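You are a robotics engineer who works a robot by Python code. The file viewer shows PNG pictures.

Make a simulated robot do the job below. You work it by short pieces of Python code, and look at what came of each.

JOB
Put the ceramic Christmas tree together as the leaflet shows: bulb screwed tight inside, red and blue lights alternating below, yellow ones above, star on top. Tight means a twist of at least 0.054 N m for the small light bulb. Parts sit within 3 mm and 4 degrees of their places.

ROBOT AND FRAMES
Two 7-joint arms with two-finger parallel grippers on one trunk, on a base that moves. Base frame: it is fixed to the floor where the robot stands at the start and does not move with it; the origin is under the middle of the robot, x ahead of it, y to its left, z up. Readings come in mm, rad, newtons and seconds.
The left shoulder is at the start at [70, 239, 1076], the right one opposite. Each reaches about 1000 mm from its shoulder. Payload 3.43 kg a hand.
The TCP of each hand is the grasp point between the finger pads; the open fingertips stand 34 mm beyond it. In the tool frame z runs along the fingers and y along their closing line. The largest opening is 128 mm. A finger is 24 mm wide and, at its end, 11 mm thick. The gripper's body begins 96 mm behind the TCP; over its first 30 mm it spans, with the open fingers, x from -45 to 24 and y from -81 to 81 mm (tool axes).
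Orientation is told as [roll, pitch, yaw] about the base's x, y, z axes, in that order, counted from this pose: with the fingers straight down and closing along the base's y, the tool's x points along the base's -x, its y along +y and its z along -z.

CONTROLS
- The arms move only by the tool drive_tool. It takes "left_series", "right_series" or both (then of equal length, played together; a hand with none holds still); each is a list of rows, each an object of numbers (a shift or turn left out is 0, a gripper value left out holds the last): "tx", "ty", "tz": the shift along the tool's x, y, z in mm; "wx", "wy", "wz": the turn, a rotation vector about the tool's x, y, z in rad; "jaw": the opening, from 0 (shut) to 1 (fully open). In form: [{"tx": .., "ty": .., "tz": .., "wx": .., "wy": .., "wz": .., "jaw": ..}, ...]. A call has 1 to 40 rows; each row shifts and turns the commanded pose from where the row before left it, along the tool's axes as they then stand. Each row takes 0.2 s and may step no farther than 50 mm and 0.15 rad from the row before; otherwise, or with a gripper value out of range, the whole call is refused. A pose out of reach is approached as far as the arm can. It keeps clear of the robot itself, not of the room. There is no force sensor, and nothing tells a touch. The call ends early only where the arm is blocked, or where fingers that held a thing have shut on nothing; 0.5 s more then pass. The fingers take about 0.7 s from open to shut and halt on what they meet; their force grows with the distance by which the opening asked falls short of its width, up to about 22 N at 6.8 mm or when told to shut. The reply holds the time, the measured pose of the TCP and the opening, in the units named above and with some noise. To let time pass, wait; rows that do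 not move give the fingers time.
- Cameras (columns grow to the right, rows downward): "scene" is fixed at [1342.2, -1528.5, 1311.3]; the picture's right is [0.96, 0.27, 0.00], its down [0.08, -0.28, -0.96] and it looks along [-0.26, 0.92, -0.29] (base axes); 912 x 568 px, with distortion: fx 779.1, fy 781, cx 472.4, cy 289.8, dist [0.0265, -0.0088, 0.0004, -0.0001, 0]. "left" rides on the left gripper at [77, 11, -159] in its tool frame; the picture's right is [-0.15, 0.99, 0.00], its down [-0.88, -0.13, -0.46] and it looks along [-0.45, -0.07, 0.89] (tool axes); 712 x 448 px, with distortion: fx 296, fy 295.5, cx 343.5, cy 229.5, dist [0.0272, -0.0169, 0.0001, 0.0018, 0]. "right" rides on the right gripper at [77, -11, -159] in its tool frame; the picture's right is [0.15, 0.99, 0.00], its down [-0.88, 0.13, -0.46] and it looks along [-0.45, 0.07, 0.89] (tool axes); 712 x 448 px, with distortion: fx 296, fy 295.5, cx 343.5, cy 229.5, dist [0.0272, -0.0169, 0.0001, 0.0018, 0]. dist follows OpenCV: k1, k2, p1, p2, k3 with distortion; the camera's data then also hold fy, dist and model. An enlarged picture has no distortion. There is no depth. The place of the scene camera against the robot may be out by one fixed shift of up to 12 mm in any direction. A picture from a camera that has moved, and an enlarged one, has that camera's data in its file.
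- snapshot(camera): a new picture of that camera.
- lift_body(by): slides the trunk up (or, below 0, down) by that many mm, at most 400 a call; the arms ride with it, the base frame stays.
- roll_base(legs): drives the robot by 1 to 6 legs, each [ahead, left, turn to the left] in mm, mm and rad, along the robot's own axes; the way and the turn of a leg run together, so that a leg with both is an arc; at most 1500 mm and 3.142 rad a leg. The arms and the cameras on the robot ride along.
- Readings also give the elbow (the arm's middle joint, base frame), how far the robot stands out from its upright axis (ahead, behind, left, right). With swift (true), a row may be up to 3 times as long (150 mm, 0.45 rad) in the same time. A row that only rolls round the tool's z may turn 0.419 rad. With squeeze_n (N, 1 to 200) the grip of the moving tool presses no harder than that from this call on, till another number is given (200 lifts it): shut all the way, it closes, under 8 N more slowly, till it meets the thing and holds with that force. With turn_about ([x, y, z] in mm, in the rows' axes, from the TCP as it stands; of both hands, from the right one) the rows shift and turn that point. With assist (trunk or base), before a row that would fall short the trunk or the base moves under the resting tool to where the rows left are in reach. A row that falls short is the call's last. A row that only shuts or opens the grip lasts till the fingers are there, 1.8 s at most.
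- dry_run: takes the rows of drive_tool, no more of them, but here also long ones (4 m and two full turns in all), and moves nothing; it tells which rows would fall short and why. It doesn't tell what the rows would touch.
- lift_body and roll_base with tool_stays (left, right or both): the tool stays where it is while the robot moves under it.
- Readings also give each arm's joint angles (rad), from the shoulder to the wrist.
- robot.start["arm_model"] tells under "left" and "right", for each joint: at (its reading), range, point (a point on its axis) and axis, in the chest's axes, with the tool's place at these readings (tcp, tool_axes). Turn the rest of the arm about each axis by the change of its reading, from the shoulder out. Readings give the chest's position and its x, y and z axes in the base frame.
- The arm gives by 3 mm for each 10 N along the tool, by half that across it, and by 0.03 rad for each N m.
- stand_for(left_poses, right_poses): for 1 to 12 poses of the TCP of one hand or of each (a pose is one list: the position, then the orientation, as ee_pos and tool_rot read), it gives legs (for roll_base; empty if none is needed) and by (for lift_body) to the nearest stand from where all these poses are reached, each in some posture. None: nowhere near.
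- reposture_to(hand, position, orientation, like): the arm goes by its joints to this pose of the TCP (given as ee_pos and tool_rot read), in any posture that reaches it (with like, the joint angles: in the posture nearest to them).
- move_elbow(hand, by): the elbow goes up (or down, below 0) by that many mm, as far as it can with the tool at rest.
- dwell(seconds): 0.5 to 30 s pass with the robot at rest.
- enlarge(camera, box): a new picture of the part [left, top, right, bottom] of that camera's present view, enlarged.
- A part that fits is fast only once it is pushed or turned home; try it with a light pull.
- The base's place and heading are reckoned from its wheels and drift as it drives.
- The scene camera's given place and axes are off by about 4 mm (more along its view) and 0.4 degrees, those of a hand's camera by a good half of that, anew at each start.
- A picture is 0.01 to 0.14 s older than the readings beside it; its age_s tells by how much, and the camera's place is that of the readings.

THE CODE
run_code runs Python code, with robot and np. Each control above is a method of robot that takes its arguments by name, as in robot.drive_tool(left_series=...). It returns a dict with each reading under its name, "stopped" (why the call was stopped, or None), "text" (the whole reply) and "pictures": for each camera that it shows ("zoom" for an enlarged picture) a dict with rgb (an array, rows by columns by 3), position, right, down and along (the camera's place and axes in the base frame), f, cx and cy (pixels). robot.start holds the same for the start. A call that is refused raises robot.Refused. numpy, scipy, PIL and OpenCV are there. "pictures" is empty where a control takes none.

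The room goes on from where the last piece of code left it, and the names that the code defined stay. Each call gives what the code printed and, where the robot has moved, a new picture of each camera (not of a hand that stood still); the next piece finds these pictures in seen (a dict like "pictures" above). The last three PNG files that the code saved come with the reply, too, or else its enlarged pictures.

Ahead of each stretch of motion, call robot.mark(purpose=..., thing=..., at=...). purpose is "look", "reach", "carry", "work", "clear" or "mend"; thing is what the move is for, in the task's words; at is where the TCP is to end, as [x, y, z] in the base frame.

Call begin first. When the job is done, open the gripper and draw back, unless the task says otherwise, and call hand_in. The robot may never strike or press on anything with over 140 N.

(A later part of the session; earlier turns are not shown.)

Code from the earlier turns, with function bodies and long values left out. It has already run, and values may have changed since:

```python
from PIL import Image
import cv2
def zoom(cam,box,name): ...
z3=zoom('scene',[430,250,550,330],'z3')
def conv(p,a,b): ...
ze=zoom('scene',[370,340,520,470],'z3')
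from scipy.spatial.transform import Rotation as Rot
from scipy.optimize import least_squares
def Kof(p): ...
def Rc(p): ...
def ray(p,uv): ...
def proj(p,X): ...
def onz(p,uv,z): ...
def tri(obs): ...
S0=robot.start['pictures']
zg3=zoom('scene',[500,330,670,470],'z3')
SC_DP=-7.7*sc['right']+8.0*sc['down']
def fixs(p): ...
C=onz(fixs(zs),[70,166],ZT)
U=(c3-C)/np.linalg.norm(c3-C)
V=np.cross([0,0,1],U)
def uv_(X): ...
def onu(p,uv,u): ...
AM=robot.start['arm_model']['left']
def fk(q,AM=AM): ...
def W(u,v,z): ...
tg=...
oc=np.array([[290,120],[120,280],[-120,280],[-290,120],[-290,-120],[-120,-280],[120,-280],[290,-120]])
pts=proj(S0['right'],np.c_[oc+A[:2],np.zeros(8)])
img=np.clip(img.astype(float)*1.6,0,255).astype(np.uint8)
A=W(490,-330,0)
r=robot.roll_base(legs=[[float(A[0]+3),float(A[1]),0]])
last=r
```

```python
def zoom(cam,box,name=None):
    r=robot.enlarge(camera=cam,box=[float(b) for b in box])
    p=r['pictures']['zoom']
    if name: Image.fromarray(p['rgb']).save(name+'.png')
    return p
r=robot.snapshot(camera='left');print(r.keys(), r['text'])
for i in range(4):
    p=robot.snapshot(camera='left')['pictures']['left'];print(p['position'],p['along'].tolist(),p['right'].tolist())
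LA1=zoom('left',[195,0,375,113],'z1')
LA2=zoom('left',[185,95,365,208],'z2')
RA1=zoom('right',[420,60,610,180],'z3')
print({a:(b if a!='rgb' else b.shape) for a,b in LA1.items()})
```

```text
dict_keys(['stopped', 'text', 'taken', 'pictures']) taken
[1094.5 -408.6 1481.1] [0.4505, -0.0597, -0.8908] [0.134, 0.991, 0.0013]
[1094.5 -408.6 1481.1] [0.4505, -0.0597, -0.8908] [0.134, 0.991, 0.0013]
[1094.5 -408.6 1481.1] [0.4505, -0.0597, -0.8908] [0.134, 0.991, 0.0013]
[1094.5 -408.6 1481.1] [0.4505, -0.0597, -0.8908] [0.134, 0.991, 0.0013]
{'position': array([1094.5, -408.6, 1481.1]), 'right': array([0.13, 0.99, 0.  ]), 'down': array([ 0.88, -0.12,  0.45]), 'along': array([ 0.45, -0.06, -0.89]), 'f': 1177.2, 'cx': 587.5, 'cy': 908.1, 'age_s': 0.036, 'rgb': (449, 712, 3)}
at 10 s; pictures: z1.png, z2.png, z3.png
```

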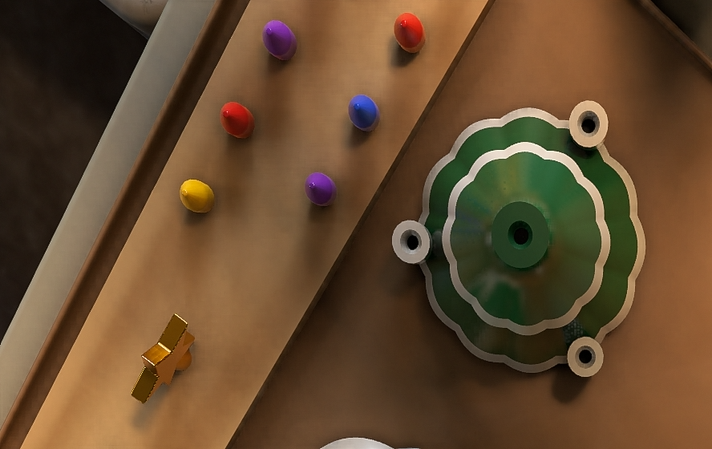

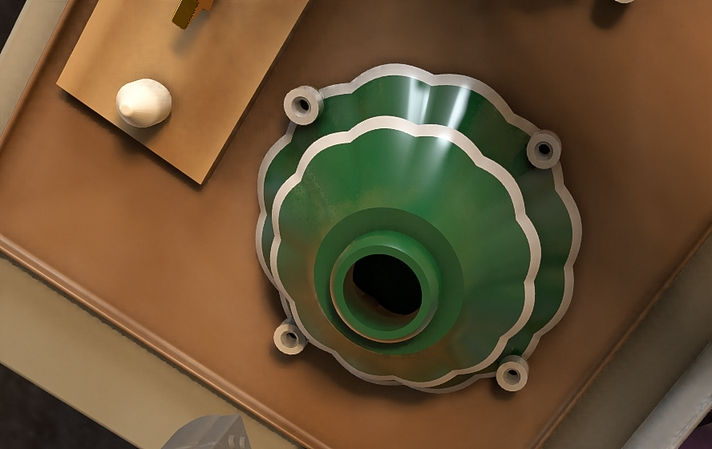

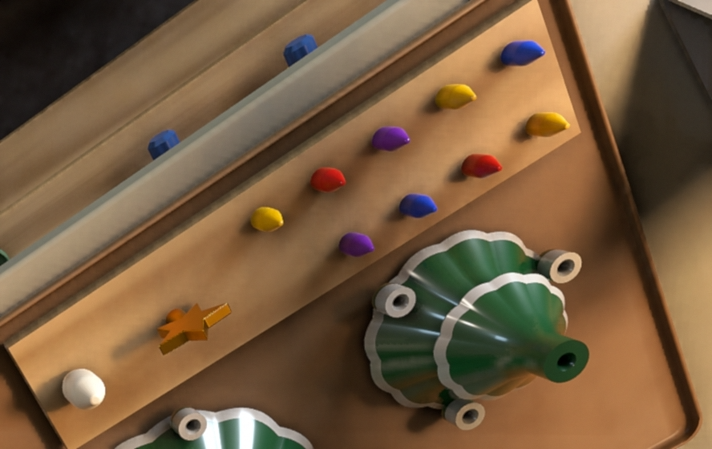

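```python
R0=np.diag([-1.,1,-1])
def Rtool(rpy): return Rot.from_euler('xyz',rpy).as_matrix()@R0
print(Rtool(last['left_tool_rot']).T@Rc(LA1), Rtool(last['left_tool_rot']).T@(LA1['position']-last['left_ee_pos']))
OBS=[]  # (cam, viewid, pic, name, uv, sigma_px)
def add(cam,view,p,d,s=1.0):
    q={k:v for k,v in p.items() if k!='rgb'}
    for n,uv in d.items(): OBS.append((cam,view,q,n,np.array(uv,float),s))
add('scene','S',ze,dict(b1=(211,88.5),y1=(253,124.5),p1=(298.5,163.5),r1=(346,203.5),y2=(396.5,247),y3=(326,65.5),r2=(371,100),b2=(418.5,137.5),p2=(469,177),bulb=(683.5,358.5),USa=(580,179),USb=(800.5,115),LSa=(788,336),rk1=(845,497),rk2=(591,566),rk3=(141,149)))
add('scene','S',zg3,dict(LSb=(542.5,455.5),LSc=(700,307),Ltop=(460,85)))
add('scene','S',z3,dict(sock=(457.5,164),Utop=(442,492)))
add('left','LA',LA1,dict(p1=(271,34),r1=(227,115),y2=(186,193),r2=(406,27),b2=(359,109),p2=(314,186)),2)
add('left','LA',LA1,dict(USa=(411,242),USb=(585,357),USc=(589,124),Utop=(520,235)))
add('left','LA',LA2,dict(bulb=(127,109),LSa=(303,105),LSb=(290,337),LSc=(513,374),LSd=(544,149),Ltop=(383,286),rk2=(56,85),rk1=(201,183)))
add('right','RA',RA1,dict(b1=(543,51),y1=(475,95),p1=(408,138),r1=(343,180),y2=(280,220),y3=(567,124),r2=(500,167),b2=(435,207),p2=(372,247),bulb=(86,401),USa=(400,301),USb=(470,415),USc=(566,266),Utop=(567,360),LSa=(191,426),rk2=(5,347)),1.5)
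def campose(cam,view,p,CAL):
    R=Rc(p);o=np.array(p['position'],float)
    if cam=='scene':
        c=CAL['scene'];return Rot.from_rotvec(c[3:]).as_matrix()@R,o+c[:3]
    c=CAL[cam];o=o+R@c[:3];R=R@Rot.from_rotvec(c[3:]).as_matrix()
    v=CAL.get(view,np.zeros(6))
    return Rot.from_rotvec(v[3:]).as_matrix()@R,o+v[:3]
def fix(cam,p,view=None):
    R,o=campose(cam,view,p,CAL);q=dict(p);q['position']=o;q['right'],q['down'],q['along']=R.T;return q
CAL={'scene':np.r_[SC_DP,0,0,0],'left':np.zeros(6),'right':np.zeros(6)}
PT={}
EXTRA=[]
def bundle(verbose=True):
    global CAL,PT
    views=sorted({o[1] for o in OBS if o[0]!='scene'})
    names=sorted({o[3] for o in OBS}); names=[n for n in names if len({o[1] for o in OBS if o[3]==n})>1]
    for n in names:
        if n not in PT: PT[n]=tri([(fix(o[0],o[2]),o[4]) for o in OBS if o[3]==n])[0]
    keys=['scene','left','right']+views
    sig={k:np.r_[[0.4]*3,[0.0012]*3] for k in views};sig['scene']=np.r_[30,30,10,.007,.007,.02];sig['left']=sig['right']=np.r_[[2.5]*3,[.004]*3]
    x0=np.concatenate([CAL.get(k,np.zeros(6))/sig[k] for k in keys]+[PT[n] for n in names])
    ob=[]
    for o in OBS:
        if o[3] in names:
            d=o[2].get('dist');n=cv2.undistortPoints(o[4][None,None],Kof(o[2]),None if d is None else np.array(d))[0,0];ob.append((o,n))
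    def un(x):
        return {k:x[6*i:6*i+6]*sig[k] for i,k in enumerate(keys)},{n:x[6*len(keys)+3*i:][:3] for i,n in enumerate(names)}
    def f(x):
        c,P=un(x);res=[];cache={}
        for o,n in ob:
            if id(o[2]) not in cache: cache[id(o[2])]=campose(o[0],o[1],o[2],c)
            R,t=cache[id(o[2])];Y=R.T@(P[o[3]]-t);res.append((Y[:2]/Y[2]-n)*o[2]['f']/o[5])
        return np.concatenate(res+[x[:6*len(keys)]]+[np.atleast_1d(e(c,P)) for e in EXTRA])
    s=least_squares(f,x0,loss='soft_l1',f_scale=2);CAL,P=un(s.x);PT.update(P)
    cov=np.linalg.inv(s.jac.T@s.jac);sd=np.sqrt(np.diag(cov))
    if verbose:
        for k in keys[:3]: print(k,CAL[k][:3],CAL[k][3:]*1000)
        for i,n in enumerate(names): print(n,PT[n],'sd',sd[6*len(keys)+3*i:][:3])
        rr=s.fun[:2*len(ob)].reshape(-1,2);print('rms',np.sqrt((rr**2).mean()),[(o[0][1],o[0][3],r_) for o,r_ in zip(ob,rr) if np.abs(r_).max()>2])
bundle()
```

```text
[[-0.15 -0.88 -0.45]
 [ 0.99 -0.13 -0.07]
 [-0.   -0.46  0.89]] [  77.06   10.48 -159.86]
scene [13.74 -7.94 -3.76] [-3.8  -1.43  7.92]
left [-0.3   0.69  0.64] [ 0.4  -1.02  1.39]
right [ 0.62 -0.54 -0.83] [-0.32  2.53 -1.59]
LSa [1151.43 -587.78  828.73] sd [2.83 2.75 6.96]
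LSb [1272.83 -627.75  829.11] sd [3.41 2.82 6.91]
LSc [1312.24 -505.04  828.9 ] sd [3.68 3.12 6.98]
Ltop [1231.15 -546.46  917.61] sd [3.09 2.72 6.07]
USa [1055.87 -488.85  828.08] sd [2.7  3.07 7.1 ]
USb [1116.66 -412.63  828.15] sd [2.8  3.51 7.18]
USc [1019.9  -397.3   826.59] sd [2.81 3.65 7.69]
Utop [1064.14 -433.    909.04] sd [2.6  3.19 6.34]
b1 [ 916.24 -477.91  841.38] sd [3.02 3.38 7.11]
b2 [1001.53 -500.04  841.61] sd [2.73 3.05 6.99]
bulb [1138.58 -668.31  858.04] sd [2.77 2.69 6.64]
p1 [ 969.49 -532.    841.48] sd [2.8  2.92 6.98]
p2 [1028.29 -527.03  841.58] sd [2.69 2.93 6.94]
r1 [ 996.25 -559.34  841.9 ] sd [2.73 2.82 6.93]
r2 [ 974.91 -473.06  841.71] sd [2.81 3.19 7.04]
rk1 [1184.41 -657.82  815.17] sd [2.98 2.78 7.06]
rk2 [1124.83 -718.08  816.62] sd [2.81 2.79 7.07]
y1 [ 942.57 -504.62  841.43] sd [2.91 3.21 7.05]
y2 [1023.01 -586.47  841.81] sd [2.69 2.75 6.9 ]
y3 [ 948.23 -446.54  841.62] sd [2.92 3.53 7.11]
rms 0.5383578509052289 [('LA', 'Ltop', array([0.52, 2.  ])), ('RA', 'bulb', array([ 3.41, -1.5 ]))]
at 10 s; pictures: none, as the robot has not moved
```

```python
from scipy.ndimage import gaussian_filter1d
print(seen['right']['position'],seen['left']['position'],RA1['position'])
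CP=np.array(last['left_ee_pos'],float); CR=Rtool(last['left_tool_rot']); CYAW=last['left_tool_rot'][2]; CTILT=np.array(last['left_tool_rot'][:2],float); CJ=128.
TILT=np.zeros(2)
def Ry(yaw,tilt): return Rot.from_rotvec([tilt[0],tilt[1],0]).as_matrix()@Rtool([0,0,yaw])
def plan(wps,vmax=46,wmax=0.14,blend=25,acc=16,vend=None):
    """wps: list of (pos, yaw, jaw_mm); None keeps. Smooth path, rounded corners."""
    K=[np.r_[CP,CYAW,CJ]]
    for p,y,j in wps: K.append(np.r_[K[-1][:3] if p is None else p,K[-1][3] if y is None else y,K[-1][4] if j is None else j])
    K=np.array(K,float);d=np.diff(K,axis=0)
    L=np.maximum(np.maximum(np.linalg.norm(d[:,:3],axis=1),np.abs(d[:,3])*vmax/wmax),1e-3);s=np.r_[0,np.cumsum(L)]
    n=2000;ss=np.linspace(0,s[-1],n);D=np.array([np.interp(ss,s,K[:,i]) for i in range(5)]).T
    if len(wps)>1 and blend>0:
        sg=blend/2/(s[-1]/n);m=min(int(4*sg)+1,n-1)
        E=np.r_[2*D[0]-D[m:0:-1],D,2*D[-1]-D[-2:-m-2:-1]];D=gaussian_filter1d(E,sg,axis=0)[m:-m];D[-1]=K[-1];D[0]=K[0]
    N=1
    while True:
        i=np.arange(N);v=np.minimum(np.minimum(acc*(i+1),acc*(N-i-0.5)),vmax)
        if v.sum()>=s[-1]:break
        N+=1
    t=np.cumsum(v)/v.sum()*s[-1]
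    return np.array([np.interp(t,ss,D[:,i]) for i in range(5)]).T
def torows(P):
    rows=[];p=CP.copy();R=CR.copy();j=CJ
    for i,x in enumerate(P):
        Rn=Ry(x[3],CTILT+(TILT-CTILT)*(i+1)/len(P));t=R.T@(x[:3]-p);w=Rot.from_matrix(R.T@Rn).as_rotvec()
        row={k:float(v) for k,v in zip(['tx','ty','tz','wx','wy','wz'],np.r_[t,w]) if abs(v)>1e-7}
        if abs(x[4]-j)>1e-3 and (abs(x[4]-P[-1][4])<1e-3 or (abs(x[4]-j)>4 and abs(x[4]-P[-1][4])>4)):
            row['jaw']=float(np.clip(x[4]/128,0,1));j=x[4]
        if not row: row={'tz':0.}
        rows.append(row);p=x[:3];R=Rn
    return rows
LOG=[]
def run(P,dry=False,**kw):
    global CP,CR,CYAW,CJ,CTILT,last
    for k in range(0,len(P),40):
        Q=P[k:k+40];rows=torows(Q)
        if dry: print(len(P),robot.dry_run(left_series=rows)['text']);return
        last=robot.drive_tool(left_series=rows,**kw)
        CP=Q[-1][:3].copy();CYAW=Q[-1][3];CJ=Q[-1][4];CTILT=TILT.copy();CR=Ry(CYAW,CTILT)
        if last['stopped']: print(last['text']);raise RuntimeError('stopped: '+str(last['stopped']))
    report()
def report():
    p=last['pictures'].get('left') or robot.snapshot(camera='left')['pictures']['left']
    LOG.append((CP.copy(),CYAW,{k:v for k,v in last.items() if k!='pictures'},{k:v for k,v in p.items() if k!='rgb'}))
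    print('t',last['time'],'cmd',CP,round(CYAW,3),'| meas-cmd',np.array(last['left_ee_pos'])-CP,'cam-cmd',p['position']-CR@[77,11,-159]-CP,'rot',last['left_tool_rot'],'open',last['left_opening'],'\n   q',last['left_joint angles'],'elbow',last['left_elbow'],'chest',last['chest position'][2])
def go(wps,dry=False,sq=None,**kw):
    run(plan(wps,**kw),dry=dry,**({} if sq is None else {'squeeze_n':sq}))
go([([1138.5,-668,945],0.2,46)],dry=True)
go([([1138.5,-668,945],0.2,46),([1100,-500,1100],1.0,None),([1000,-100,1100],2.5,None),([955,-5,930],2.7,None)],dry=True)
```

```text
[ 996.7 -923.3 1528.2] [1094.5 -408.6 1481.1] [ 996.7 -923.3 1528.2]
13 every row is in reach
34 every row is in reach
at 10 s; pictures: scene
```

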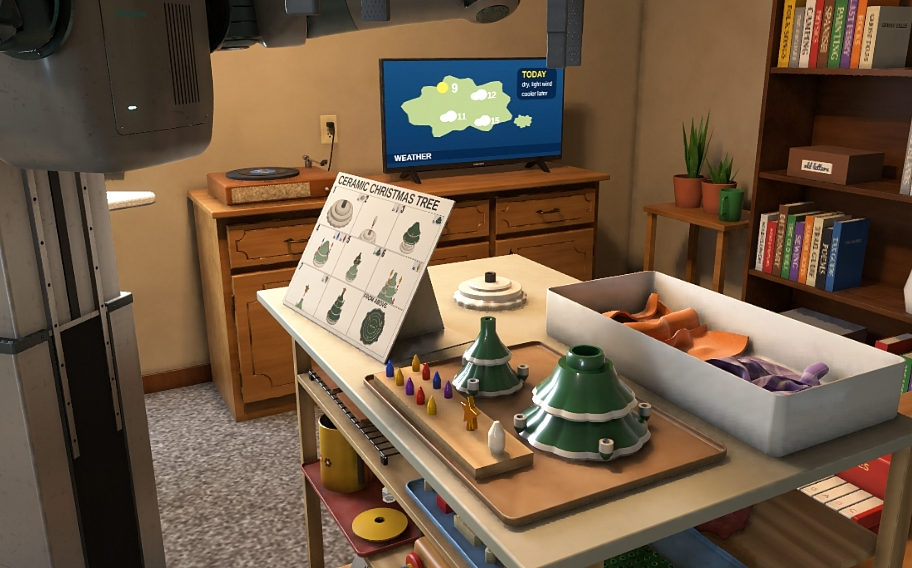

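```python
robot.mark(purpose='reach',thing='small light bulb',at=[1138.5,-668,862])
go([([1138.5,-668,1010],0.785,38),([1138.5,-668,925],None,None)],blend=70)
def zat(cam,X,w,name=None,raw=None):
    p=robot.snapshot(camera=cam)['pictures'][cam];c=proj(fix(cam,p),X)[0];H_,W_=p['rgb'].shape[:2];h=w*H_/W_
    x0=np.clip(c[0]-w/2,0,W_-w);y0=np.clip(c[1]-h/2,0,H_-h)
    return zoom(cam,[x0,y0,x0+w,y0+h],name)
SB=zat('scene',[1138.5,-668,870],150,'z1')
LB1=zat('left',PT['bulb'],120,'z2')
LB2=zat('left',PT['b2'],200,'z3')
```

```text
t 13.7 cmd [1138.5 -668.   925. ] 0.785 | meas-cmd [-1.3 -2.6 -0.1] cam-cmd [-0.06 -0.96  1.2 ] rot [0.0, 0.002, 0.787] open 38.2 
   q [1.281, 0.183, -1.717, 1.506, 1.292, -1.358, 2.147] elbow [1036.1, -354.7, 1237.5] chest 1368.4
at 14 s; pictures: scene, left, z1.png, z2.png, z3.png
```

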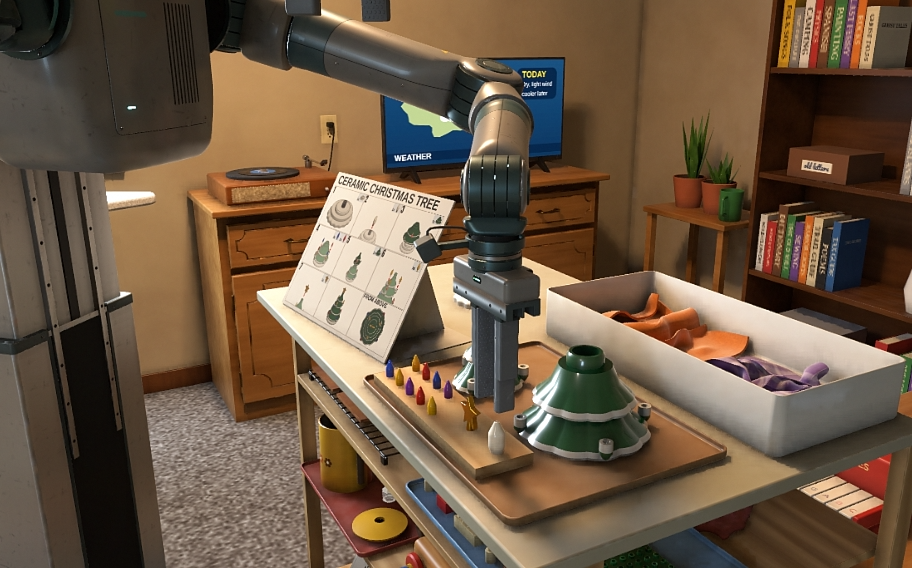

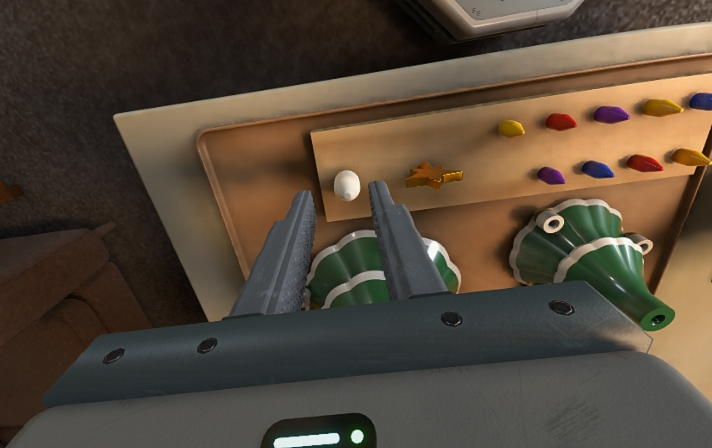

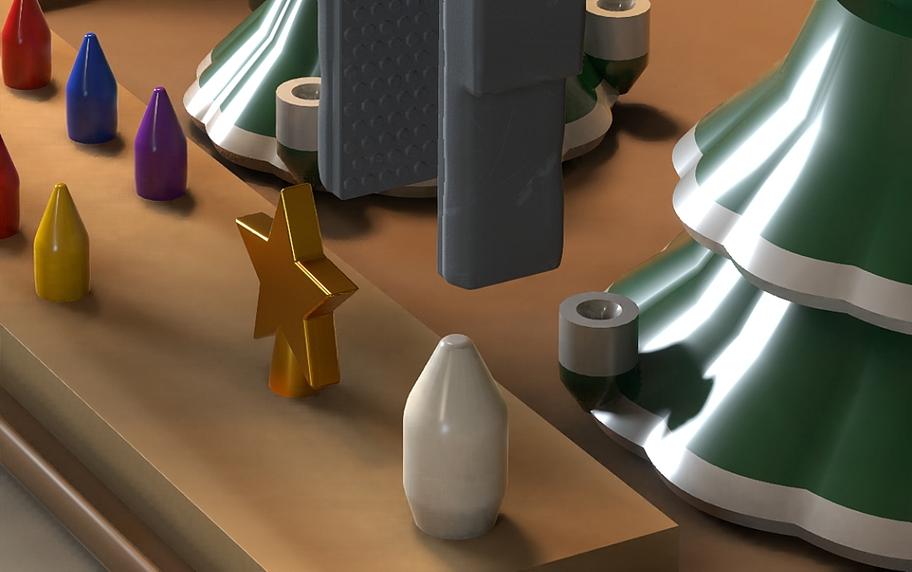

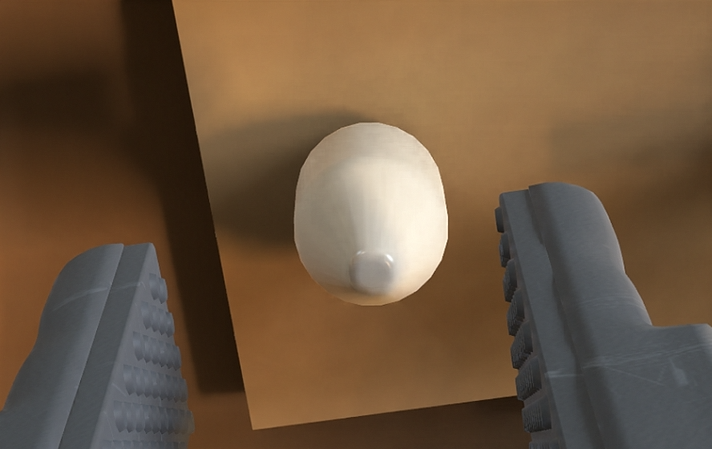

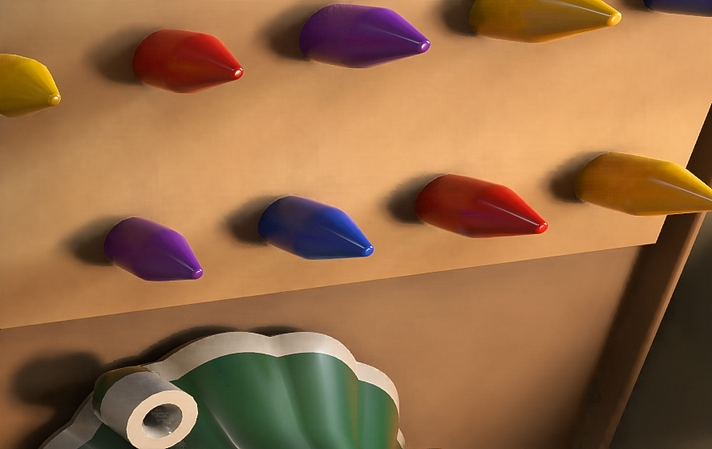

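```python
print(Rtool(robot.start['left_tool_rot']).T@Rc(S0['left'])*100); print(Rtool(last['left_tool_rot']).T@Rc(LB1)*100)
RM=Rot.from_matrix([Rtool(robot.start['left_tool_rot']).T@Rc(S0['left']),Rtool(last['left_tool_rot']).T@Rc(LB1),Rtool([0.001,0.003,0.012]).T@Rc(LA1)]).mean().as_matrix()
TM=np.array([77.,11,-159])
def toolpose(p,view=None,c=None):
    c=CAL if c is None else c
    v=c.get(view,np.zeros(6));R=Rot.from_rotvec(v[3:]).as_matrix()@Rc(p)@RM.T
    return R,p['position']+v[:3]-R@TM
LB3=zoom('left',[520,195,712,340],'z1')
LB4=zoom('left',[295,110,475,225],'z2')
LB5=zoom('left',[590,85,712,170],'z3')
add('left','LB',LB1,dict(bulb=(374,272),rk1=(253,429)),1.5)
add('left','LB',LB2,dict(y2=(55,99),r1=(238,73),p1=(425,45),y1=(616,18.5),p2=(198,273),b2=(370,250.5),r2=(543,227),USa=(162,419),rk4=(655,243)),1.2)
add('scene','S',ze,dict(rk4=(346,104)),2)
```

```text
[[-14.66 -88.01 -45.16]
 [ 98.92 -13.01  -6.76]
 [  0.07 -45.66  88.96]]
[[-14.53 -88.07 -45.07]
 [ 98.94 -13.01  -6.48]
 [ -0.16 -45.54  89.03]]
at 14 s; pictures: z1.png, z2.png, z3.png
```

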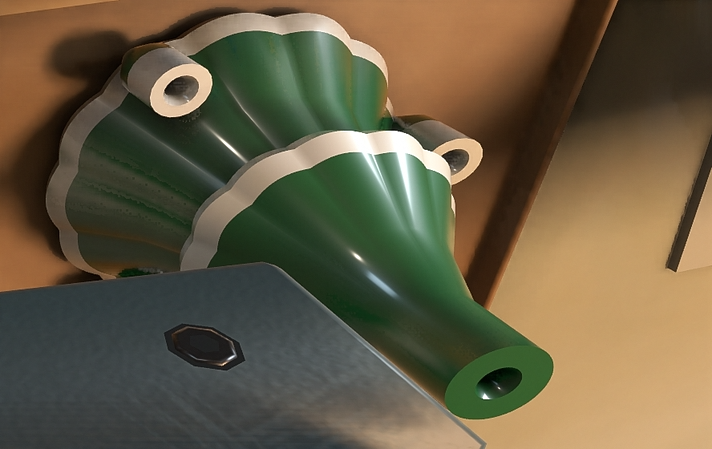

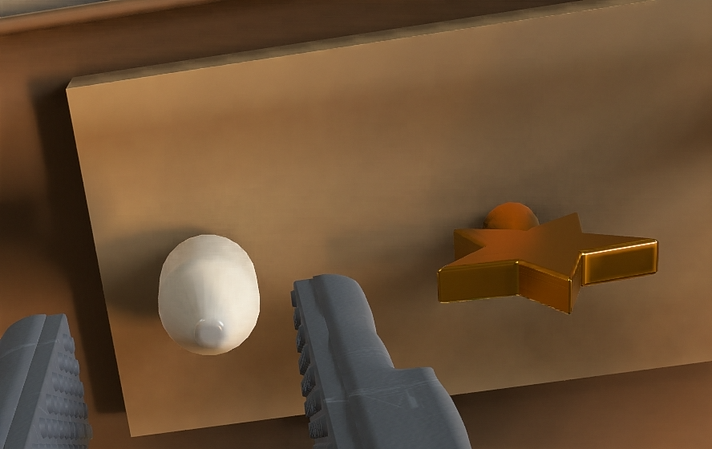

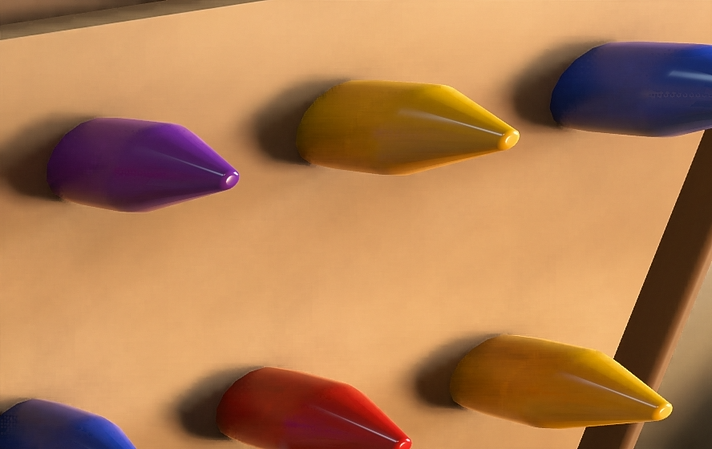

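```python
add('left','LB',LB3,dict(Utop=(499,382)))
add('left','LB',LB4,dict(rk2=(66,88),st1=(570,279),st2=(570.5,314),st3=(657,239)))
add('left','LB',LB5,dict(y3=(662,409)),1.5)
add('scene','S',SB,dict(st1=(282,188),st2=(309,183),st3=(236,218),bulb=(455,341),LSa=(599,310)),1.2)
# fingertip corners as points
add('left','LB',LB1,dict(fBm=(152,243),fBp=(500,194)),2)
add('scene','S',SB,dict(fBm=(439,275),fBp=(341,199)),2.5)
bundle()
R,t=toolpose(LB1,'LB');print(t, [R.T@(PT[n]-t) for n in ['fBm','fBp','bulb']],CAL['LB'],CAL['LA'])
```

```text
scene [13.4   8.3   3.72] [-7.35 -2.62 10.39]
left [ 0.27 -0.04  0.07] [-1.59 -0.72 -0.15]
right [4.02 0.67 0.52] [-2.88  5.84 -1.46]
LSa [1151.86 -585.16  838.06] sd [1.66 1.62 2.5 ]
LSb [1271.76 -624.23  838.99] sd [1.55 1.64 2.63]
LSc [1310.42 -503.16  838.52] sd [1.61 1.67 2.69]
Ltop [1230.32 -544.08  926.27] sd [1.62 1.58 2.46]
USa [1057.19 -487.89  837.23] sd [1.84 1.69 2.47]
USb [1117.08 -412.36  837.31] sd [1.86 1.71 2.55]
USc [1021.68 -397.52  836.49] sd [2.02 1.8  2.95]
Utop [1065.28 -432.56  917.31] sd [1.83 1.68 2.38]
b1 [ 919.18 -477.16  850.26] sd [2.1  2.14 2.6 ]
b2 [1003.47 -498.9   850.7 ] sd [1.9  1.79 2.47]
bulb [1139.14 -664.27  867.21] sd [1.61 1.57 2.47]
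fBm [1143.   -693.22  896.12] sd [1.62 1.58 2.49]
fBp [1114.98 -665.35  896.32] sd [1.65 1.62 2.5 ]
p1 [ 971.85 -530.68  850.7 ] sd [1.93 1.8  2.46]
p2 [1030.18 -525.88  850.84] sd [1.84 1.74 2.46]
r1 [ 998.64 -557.6   851.17] sd [1.87 1.76 2.45]
r2 [ 977.02 -472.43  850.72] sd [1.96 1.84 2.48]
rk1 [1184.71 -653.95  825.3 ] sd [1.59 1.56 2.54]
rk2 [1125.34 -713.24  826.32] sd [1.66 1.59 2.52]
rk4 [ 950.69 -418.28  824.23] sd [2.2  2.8  3.06]
st1 [1088.07 -617.77  873.79] sd [1.69 1.65 2.46]
st2 [1092.92 -612.56  873.35] sd [1.69 1.65 2.47]
st3 [1072.68 -602.15  857.43] sd [1.73 1.67 2.48]
y1 [ 945.2  -503.68  850.57] sd [2.   1.92 2.53]
y2 [1025.2  -584.43  851.26] sd [1.82 1.72 2.46]
y3 [ 950.46 -446.13  850.53] sd [2.04 2.03 2.59]
rms 0.6685452776401726 [('LA', 'Ltop', array([0.59, 2.64])), ('RA', 'bulb', array([ 4.43, -1.19])), ('S', 'rk4', array([3.79, 0.19]))]
[1137.73 -669.06  925.86] [array([ 13.3 , -20.83,  29.75]), array([13.34, 18.7 , 29.61]), array([-4.57,  2.31, 58.64])] [-0.12 -0.03 -0.08 -0.    0.   -0.  ] [ 0.11 -0.05  0.08 -0.   -0.    0.  ]
at 14 s; pictures: none, as the robot has not moved
```

```python
def e_fB(c,P):
    R,t=toolpose(LB1,'LB',c);m=R.T@((P['fBm']+P['fBp'])/2-t)
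    return (m-[11.5,0,34])/[0.7,0.4,0.4]
def e_level(c,P):
    a=np.array([P[n][2] for n in ['b1','b2','p1','p2','r1','r2','y1','y2','y3']]);b=np.array([P[n][2] for n in ['LSa','LSb','LSc']]);d=np.array([P[n][2] for n in ['USa','USb','USc']]);e=np.array([P[n][2] for n in ['rk1','rk2']])
    return np.r_[a-a.mean(),b-b.mean(),d-d.mean(),e-e.mean()]/0.15
EXTRA[:]=[e_fB,e_level]
OBS[:]=[o for o in OBS if not((o[1],o[3]) in [('RA','bulb'),('S','rk4')])]
bundle()
R,t=toolpose(LB1,'LB');print(t,Rot.from_matrix(R@R0).as_euler('xyz')*1000, [R.T@(PT[n]-t) for n in ['fBm','fBp','bulb']],CAL['LB']*[1,1,1,1e3,1e3,1e3],CAL['LA']*[1,1,1,1e3,1e3,1e3])
def prof(p,cam,X,pts):
    """radius/height of silhouette points about the vertical axis through X"""
    q=fix(cam,p);n=np.r_[(np.array(X)-q['position'])[:2],0];n/=np.linalg.norm(n);rt=np.cross(n,[0,0,1])
    for uv in pts:
        o,v=ray(q,uv);Y=o+v*((X-o)@n)/(v@n);print(uv,'r',round((Y-X)@rt,2),'z',round(Y[2],2))
prof(SB,'scene',PT['bulb'],[(403,412),(508,412),(403,470),(508,470),(414,520),(498,520)])
prof(SB,'scene',PT['y2'],[(34,238),(90,238),(34,270),(90,270),(38,293),(87,293)])
```

```text
scene [15.65  6.97 -3.  ] [-4.14  0.62 10.38]
left [ 1.34 -0.31  3.22] [-0.4  -0.03  1.1 ]
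right [3.68 0.87 0.9 ] [-2.05  5.85 -0.33]
LSa [1152.29 -583.61  834.39] sd [0.81 0.84 0.84]
LSb [1272.31 -622.52  834.46] sd [0.82 0.94 0.85]
LSc [1311.05 -501.4   834.43] sd [0.98 0.99 0.86]
Ltop [1231.08 -542.52  922.4 ] sd [0.92 0.86 0.83]
USa [1057.47 -486.02  834.06] sd [0.97 0.83 0.92]
USb [1117.47 -410.41  834.08] sd [1.08 0.86 0.93]
USc [1022.1  -395.58  834.07] sd [1.17 0.93 0.94]
Utop [1065.75 -430.7   914.31] sd [0.99 0.81 0.87]
b1 [ 919.24 -475.41  847.66] sd [1.16 1.22 0.87]
b2 [1003.68 -497.03  847.66] sd [0.98 0.91 0.86]
bulb [1139.51 -662.5   863.1 ] sd [0.73 0.72 0.76]
fBm [1143.55 -691.57  891.85] sd [0.71 0.71 0.7 ]
fBp [1115.39 -663.48  892.1 ] sd [0.72 0.69 0.7 ]
p1 [ 971.98 -528.79  847.66] sd [0.99 0.92 0.86]
p2 [1030.4  -524.02  847.66] sd [0.92 0.85 0.86]
r1 [ 998.67 -555.51  847.69] sd [0.93 0.86 0.86]
r2 [ 977.2  -470.43  847.68] sd [1.05 0.99 0.87]
rk1 [1185.07 -652.39  821.62] sd [0.76 0.76 0.83]
rk2 [1125.63 -711.66  821.77] sd [0.77 0.8  0.82]
st1 [1088.32 -615.76  869.88] sd [0.77 0.75 0.8 ]
st2 [1093.18 -610.54  869.44] sd [0.77 0.75 0.8 ]
st3 [1072.86 -600.11  853.62] sd [0.81 0.78 0.83]
y1 [ 945.35 -501.79  847.66] sd [1.06 1.01 0.87]
y2 [1025.27 -582.42  847.68] sd [0.87 0.81 0.85]
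y3 [ 950.7  -444.21  847.67] sd [1.12 1.1  0.87]
rms 0.5272548935120093 [('S', 'rk1', array([ 0.79, -2.02])), ('LA', 'Ltop', array([0.63, 3.03]))]
[1137.84 -669.13  925.86] [  1.1    2.96 786.77] [array([ 11.75, -19.93,  34.02]), array([11.75, 19.85, 33.82]), array([-6.06,  3.43, 62.75])] [-0.07 -0.07 -0.1  -0.06 -0.1  -0.84] [ 0.05 -0.01  0.11  0.07  0.08  0.7 ]
(403, 412) r -10.76 z 846.39
(508, 412) r 11.0 z 846.73
(403, 470) r -10.7 z 832.99
(508, 470) r 11.14 z 833.35
(414, 520) r -8.35 z 821.4
(498, 520) r 9.18 z 821.69
(34, 238) r -6.09 z 834.6
(90, 238) r 6.77 z 834.22
(34, 270) r -6.24 z 826.52
(90, 270) r 6.65 z 826.14
(38, 293) r -5.42 z 820.66
(87, 293) r 5.87 z 820.32
at 14 s; pictures: none, as the robot has not moved
```

```python
OFF=np.array([-0.6,-1.1,0.8])
CP=CP+OFF   # my record of the commanded pose, brought in line with the readings
TILT=np.array([-0.0005,-0.002])
go([([1139.5,-662.5,905],None,None),([1139.5,-662.5,861],None,None)],vmax=25,acc=12)
SC1=zat('scene',[1138.5,-668,850],150,'z1')
LC1=zoom('left',[283,150,403,226],'z2')
q=fix('left',LC1);R,t=toolpose(LC1)
print(t,proj(q,PT['bulb']),proj(q,t+R@[0,0,t[2]-863.1]))
```

```text
t 15.2 cmd [1139.5 -662.5  861. ] 0.785 | meas-cmd [-0.6 -0.7 -1.3] cam-cmd [-0.34 -0.44  1.1 ] rot [0.0, -0.003, 0.785] open 38.2 
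   q [1.203, 0.168, -1.765, 1.407, 1.232, -1.272, 2.101] elbow [1023.4, -362.5, 1204.1] chest 1367.5
[1138.85 -662.56  862.09] [[345.2  447.84]] [[348.59 442.69]]
at 15 s; pictures: scene, left, z1.png, z2.png
```

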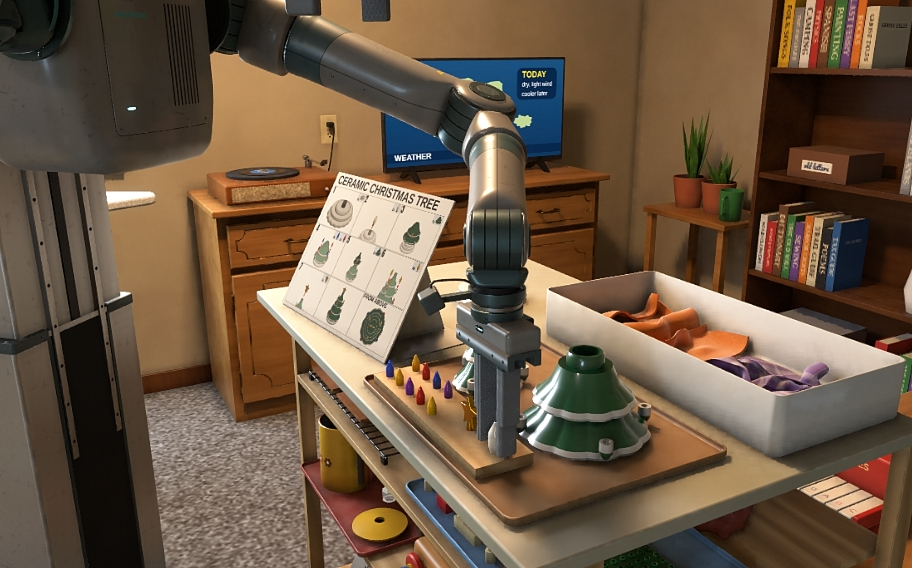

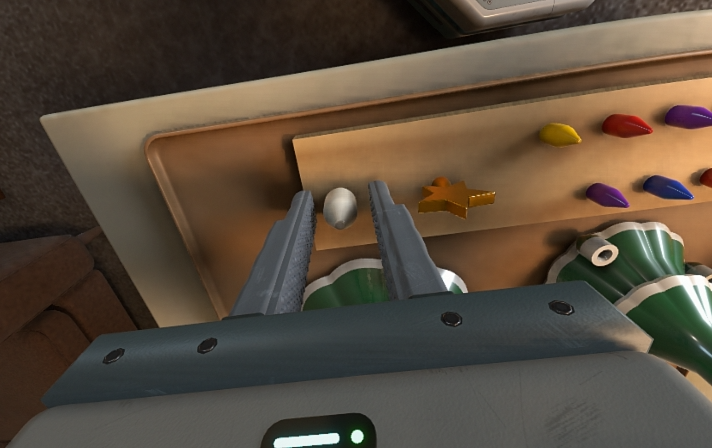

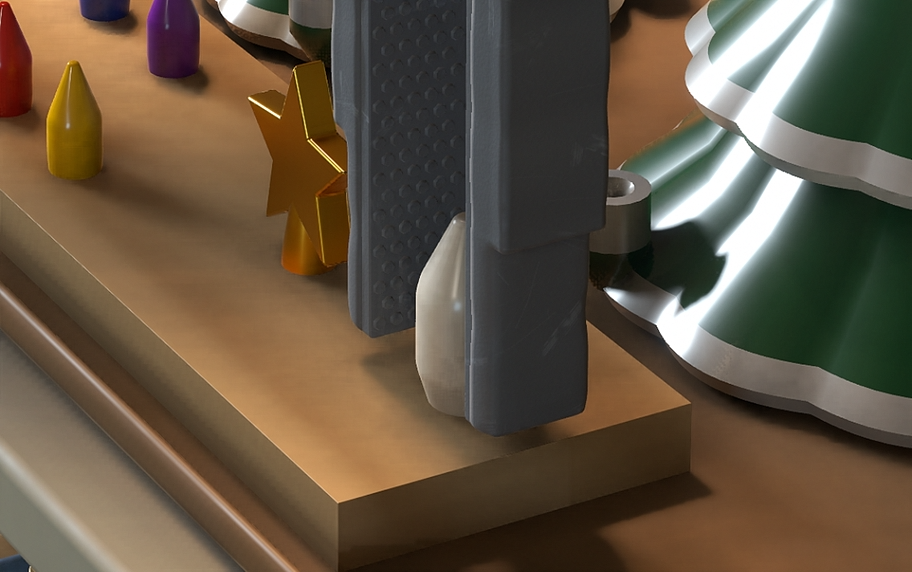

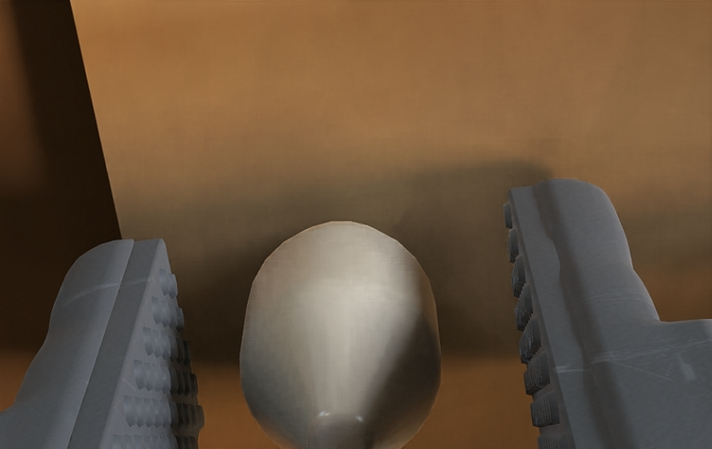

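```python
def report():
    p=last['pictures'].get('left') or robot.snapshot(camera='left')['pictures']['left']
    LOG.append((CP.copy(),CYAW,{k:v for k,v in last.items() if k!='pictures'},{k:v for k,v in p.items() if k!='rgb'}))
    R,t=toolpose(p)
    print('t',last['time'],'cmd',CP,round(CYAW,3),'| meas-cmd',np.array(last['left_ee_pos'])-CP,'cam-cmd',t-CP,'camrot',Rot.from_matrix(R@Rtool([0,0,CYAW]).T).as_rotvec()*1000,'rot',last['left_tool_rot'],'open',last['left_opening'],'\n   q',last['left_joint angles'],'elbow',last['left_elbow'],'chest',last['chest position'][2])
print(Rot.from_matrix(toolpose(LC1)[0]@Rtool([0,0,CYAW]).T).as_rotvec()*1000,Rot.from_matrix(toolpose(LB1)[0]@Rtool([0,0,CYAW]).T).as_rotvec()*1000)
def grip(mm,sq=None,rep=True):
    global CJ,last
    last=robot.drive_tool(left_series=[{'jaw':mm/128}],**({} if sq is None else {'squeeze_n':sq}));CJ=float(mm)
    if last['stopped']: print('STOP',last['stopped'])
    if rep: report()
TILT=np.array([-0.0005,-0.0005])
grip(0,12)
robot.mark(purpose='carry',thing='small light bulb',at=[955,0,890])
go([([1139.5,-662.5,915],None,None)],vmax=20,acc=6)
SD1=zat('scene',[1138.5,-668,860],150,'z1')
HB=[283,170,403,246]
LD1=zoom('left',HB,'z2')
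```

```text
[ 1.13 -0.59  1.83] [-1.26  2.97  2.61]
t 16.6 cmd [1139.5 -662.5  861. ] 0.785 | meas-cmd [-0.7 -0.7 -1.2] cam-cmd [ 0.38  0.57 -0.38] camrot [-1.82 -0.11  1.78] rot [0.001, 0.0, 0.785] open 20.8 
   q [1.203, 0.169, -1.763, 1.408, 1.234, -1.271, 2.1] elbow [1023.7, -358.3, 1203.7] chest 1367.5
t 18.2 cmd [1139.5 -662.5  915. ] 0.785 | meas-cmd [-1.5 -0.4 -1.6] cam-cmd [1.1  1.53 0.63] camrot [2.8  0.08 0.72] rot [0.003, -0.001, 0.785] open 20.4 
   q [1.265, 0.195, -1.717, 1.501, 1.274, -1.353, 2.135] elbow [1031.6, -349.3, 1230.0] chest 1367.5
at 18 s; pictures: scene, left, z1.png, z2.png
```

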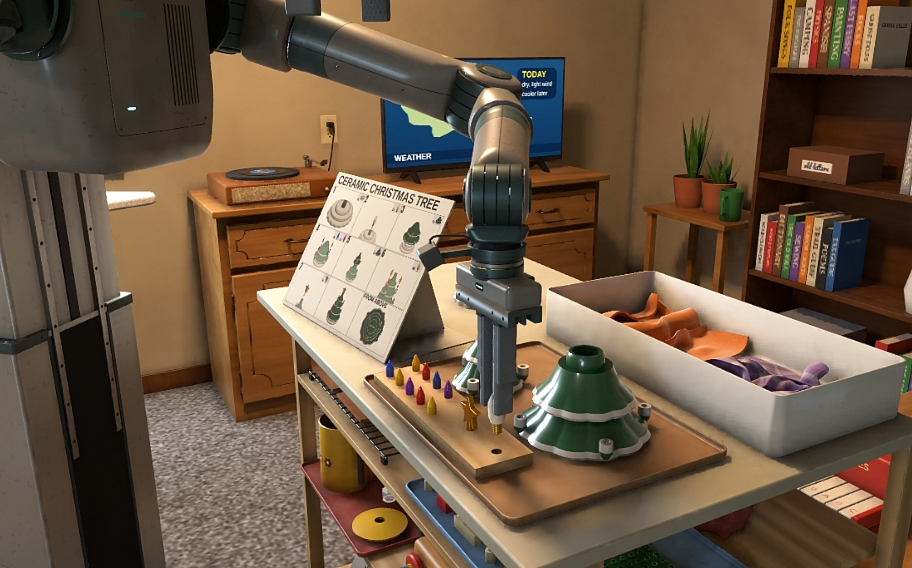

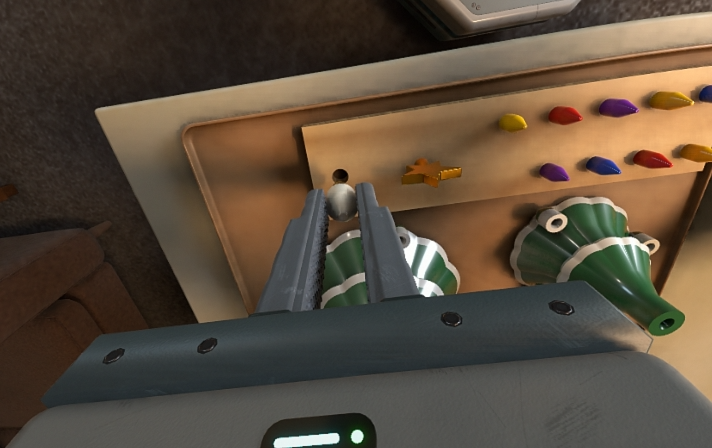

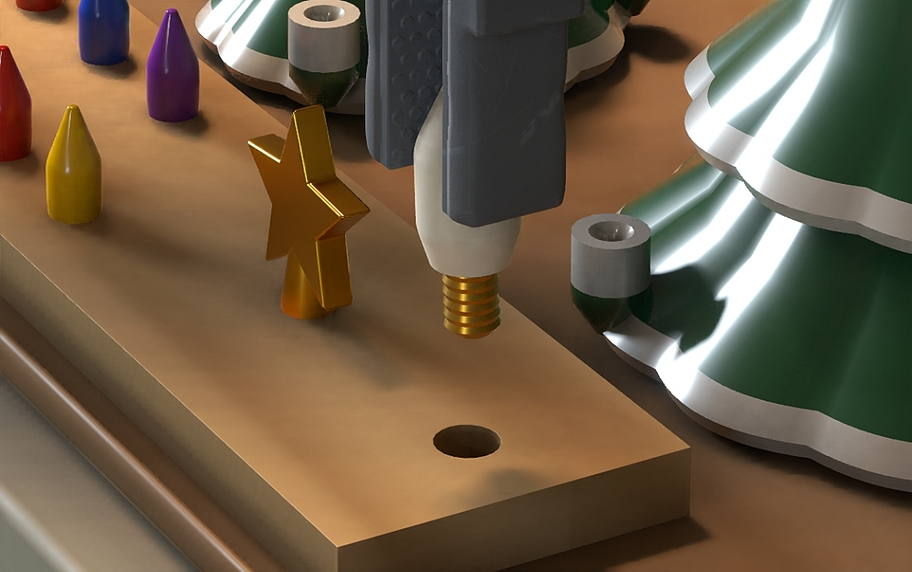

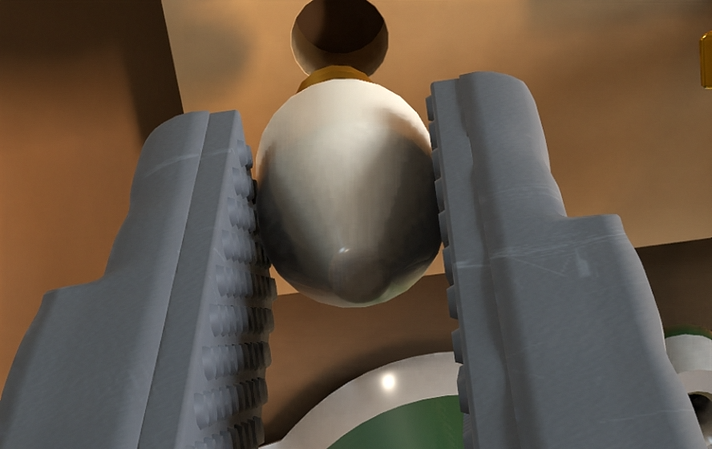

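```python
def crop(p,c,hw,name,k=None,marks=None,gain=1.0):
    x0,y0=int(c[0]-hw),int(c[1]-hw*0.75);k=k or max(1,int(450/hw))
    M=np.array([[k,0,-x0*k+(k-1)/2],[0,k,-y0*k+(k-1)/2]],float)
    im=cv2.warpAffine(p['rgb'],M,(int(2*hw*k),int(1.5*hw*k)),flags=cv2.INTER_CUBIC)
    im=np.clip(im*float(gain),0,255).astype(np.uint8)
    st=10 if hw<=80 else 20
    for x in range((x0//st+1)*st,int(x0+2*hw),st):
        X=int((x-x0)*k+(k-1)/2);cv2.line(im,(X,0),(X,8),(0,255,255),1);cv2.putText(im,str(x),(X-12,20),0,0.38,(0,255,255),1)
    for y in range((y0//st+1)*st,int(y0+1.5*hw),st):
        Y=int((y-y0)*k+(k-1)/2);cv2.line(im,(0,Y),(8,Y),(0,255,255),1);cv2.putText(im,str(y),(10,Y+4),0,0.38,(0,255,255),1)
    if marks is not None:
        for m in np.atleast_2d(marks): cv2.circle(im,(int(round((M[0,0]*m[0]+M[0,2])*16)),int(round((M[1,1]*m[1]+M[1,2])*16))),18,(255,0,255),-1,cv2.LINE_AA,4)
    Image.fromarray(im).save(name+'.png')
def circ(c,r,R=np.eye(3),n=36):
    a=np.linspace(0,2*np.pi,n,endpoint=False);return np.array(c)+np.c_[r*np.cos(a),r*np.sin(a),0*a]@R.T
prof(SD1,'scene',PT['bulb'],[(428,263),(511,263),(443,280),(499,280),(445,324),(501,324),(472,332),(433,441),(501,441),(414,150),(415,215)])
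crop(SD1,(470,250),130,'z1',marks=proj(fix('scene',SD1),[[1139.5,-662.5,z] for z in range(820,900,2)]))
crop(LD1,(350,200),200,'z2',gain=1.8)
print(proj(fix('scene',SD1),[CP+CR@[11.75,-11,34],CP+CR@[11.75,11,34]]))
```

```text
(428, 263) r -8.14 z 862.61
(511, 263) r 8.97 z 862.87
(443, 280) r -5.02 z 858.78
(499, 280) r 6.54 z 858.96
(445, 324) r -4.55 z 848.71
(501, 324) r 7.05 z 848.89
(472, 332) r 1.06 z 846.96
(433, 441) r -6.89 z 821.58
(501, 441) r 7.3 z 821.82
(414, 150) r -11.14 z 888.11
(415, 215) r -10.87 z 873.47
[[445.68 215.66]
 [391.86 174.05]]
at 18 s; pictures: z1.png, z2.png
```

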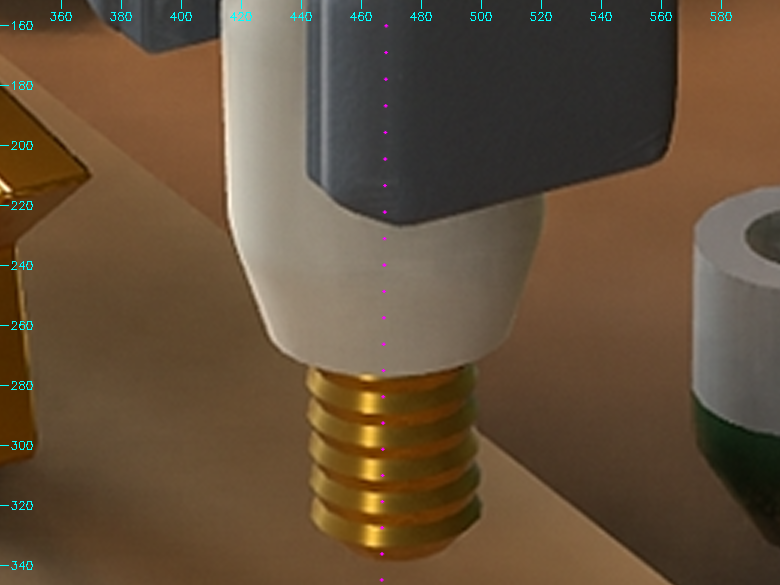

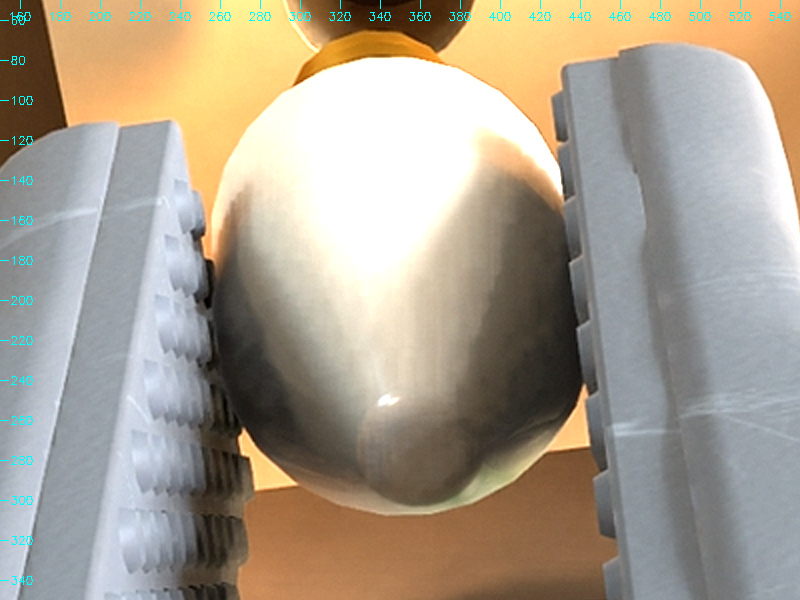

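```python
import time; time.sleep(1.0)
SD2=zat('scene',[1138.5,-668,860],150,'z1')
LD2=zoom('left',HB,'z2')
a=cv2.cvtColor(SD1['rgb'],cv2.COLOR_RGB2GRAY)[230:345,410:530].astype(np.float32);b=cv2.cvtColor(SD2['rgb'],cv2.COLOR_RGB2GRAY)[230:345,410:530].astype(np.float32)
print(cv2.phaseCorrelate(a,b))
q=fix('scene',z3)
for z in [835,840,845,850,855]: print(onz(q,(457.5,164),z))
# table corner near the tray, seen by the left camera twice
print(tri([(fix('left',LOG[0][3],'LB'),(113,116)),(fix('left',LOG[1][3]),(40,117)),(fix('left',{**S0['left'],**{k:LA1[k] for k in ['position','right','down','along']}},'LA'),(156,168))]))
```

```text
((-0.018596188640067624, -0.032198803332711634), 0.9864238082700305)
[931.23  87.77 835.  ]
[935.74  70.77 840.  ]
[940.24  53.77 845.  ]
[944.75  36.77 850.  ]
[949.26  19.77 855.  ]
(array([1222.16, -860.58,  799.84]), [0.79, 0.7, 0.27])
at 18 s; pictures: z1.png, z2.png
```

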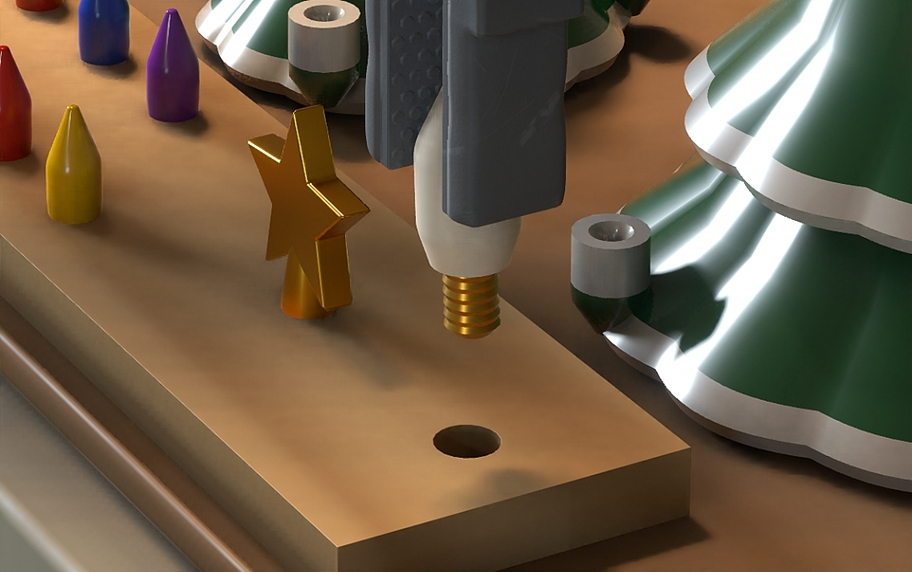

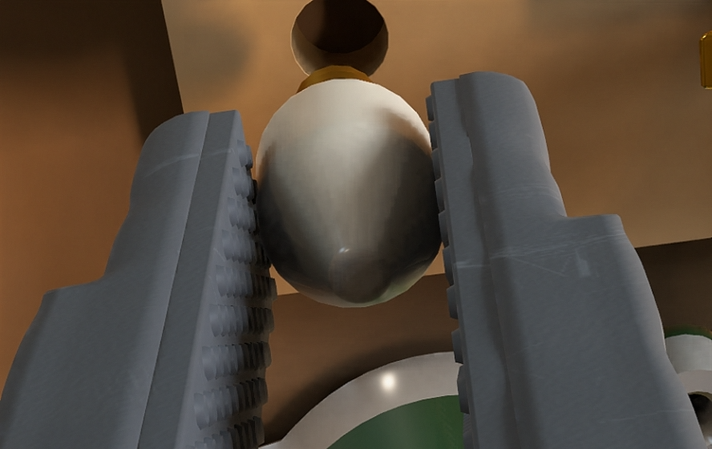

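```python
q=fix('scene',z3);F=onz(q,(458,438),799.5);d=F-q['position'];d[2]=0;d/=np.linalg.norm(d)
B0=F+d*75;prof(z3,'scene',B0,[(191,345),(720,330),(457.5,164),(417,164),(498,164),(458,224),(303,250),(612,250),(231,265),(685,265)]);print(B0)
robot.mark(purpose='carry',thing='small light bulb',at=[float(B0[0]),float(B0[1]),915])
wp=[([1139.5,-650,1020],0.95,None),([1140,-300,1050],1.75,None),([1060,-120,1040],2.2,None),([B0[0],B0[1],1000],2.62,None),([B0[0],B0[1],950],2.62,None)]
go(wp,blend=70,dry=True)
go(wp,blend=70)
SE1=zat('scene',[B0[0],B0[1],865],130,'z1')
LE1=zoom('left',[283,150,403,226],'z2')
```

```text
(191, 345) r -79.52 z 802.83
(720, 330) r 77.47 z 808.41
(457.5, 164) r -0.58 z 859.17
(417, 164) r -12.48 z 859.11
(498, 164) r 11.33 z 859.23
(458, 224) r -0.34 z 840.77
(303, 250) r -46.11 z 832.51
(612, 250) r 45.16 z 833.0
(231, 265) r -67.45 z 827.76
(685, 265) r 66.77 z 828.49
[953.57   5.74 799.5 ]
22 every row is in reach
t 24.0 cmd [953.57   5.74 950.  ] 2.62 | meas-cmd [-0.27  0.16 -2.2 ] cam-cmd [-1.15  1.38 -0.65] camrot [ 2.32  0.64 -4.2 ] rot [0.001, -0.005, 2.616] open 20.4 
   q [1.124, 1.559, -1.634, 1.716, 1.48, -1.068, 2.786] elbow [654.8, 21.2, 1348.2] chest 1368.6
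at 24 s; pictures: scene, left, z1.png, z2.png
```

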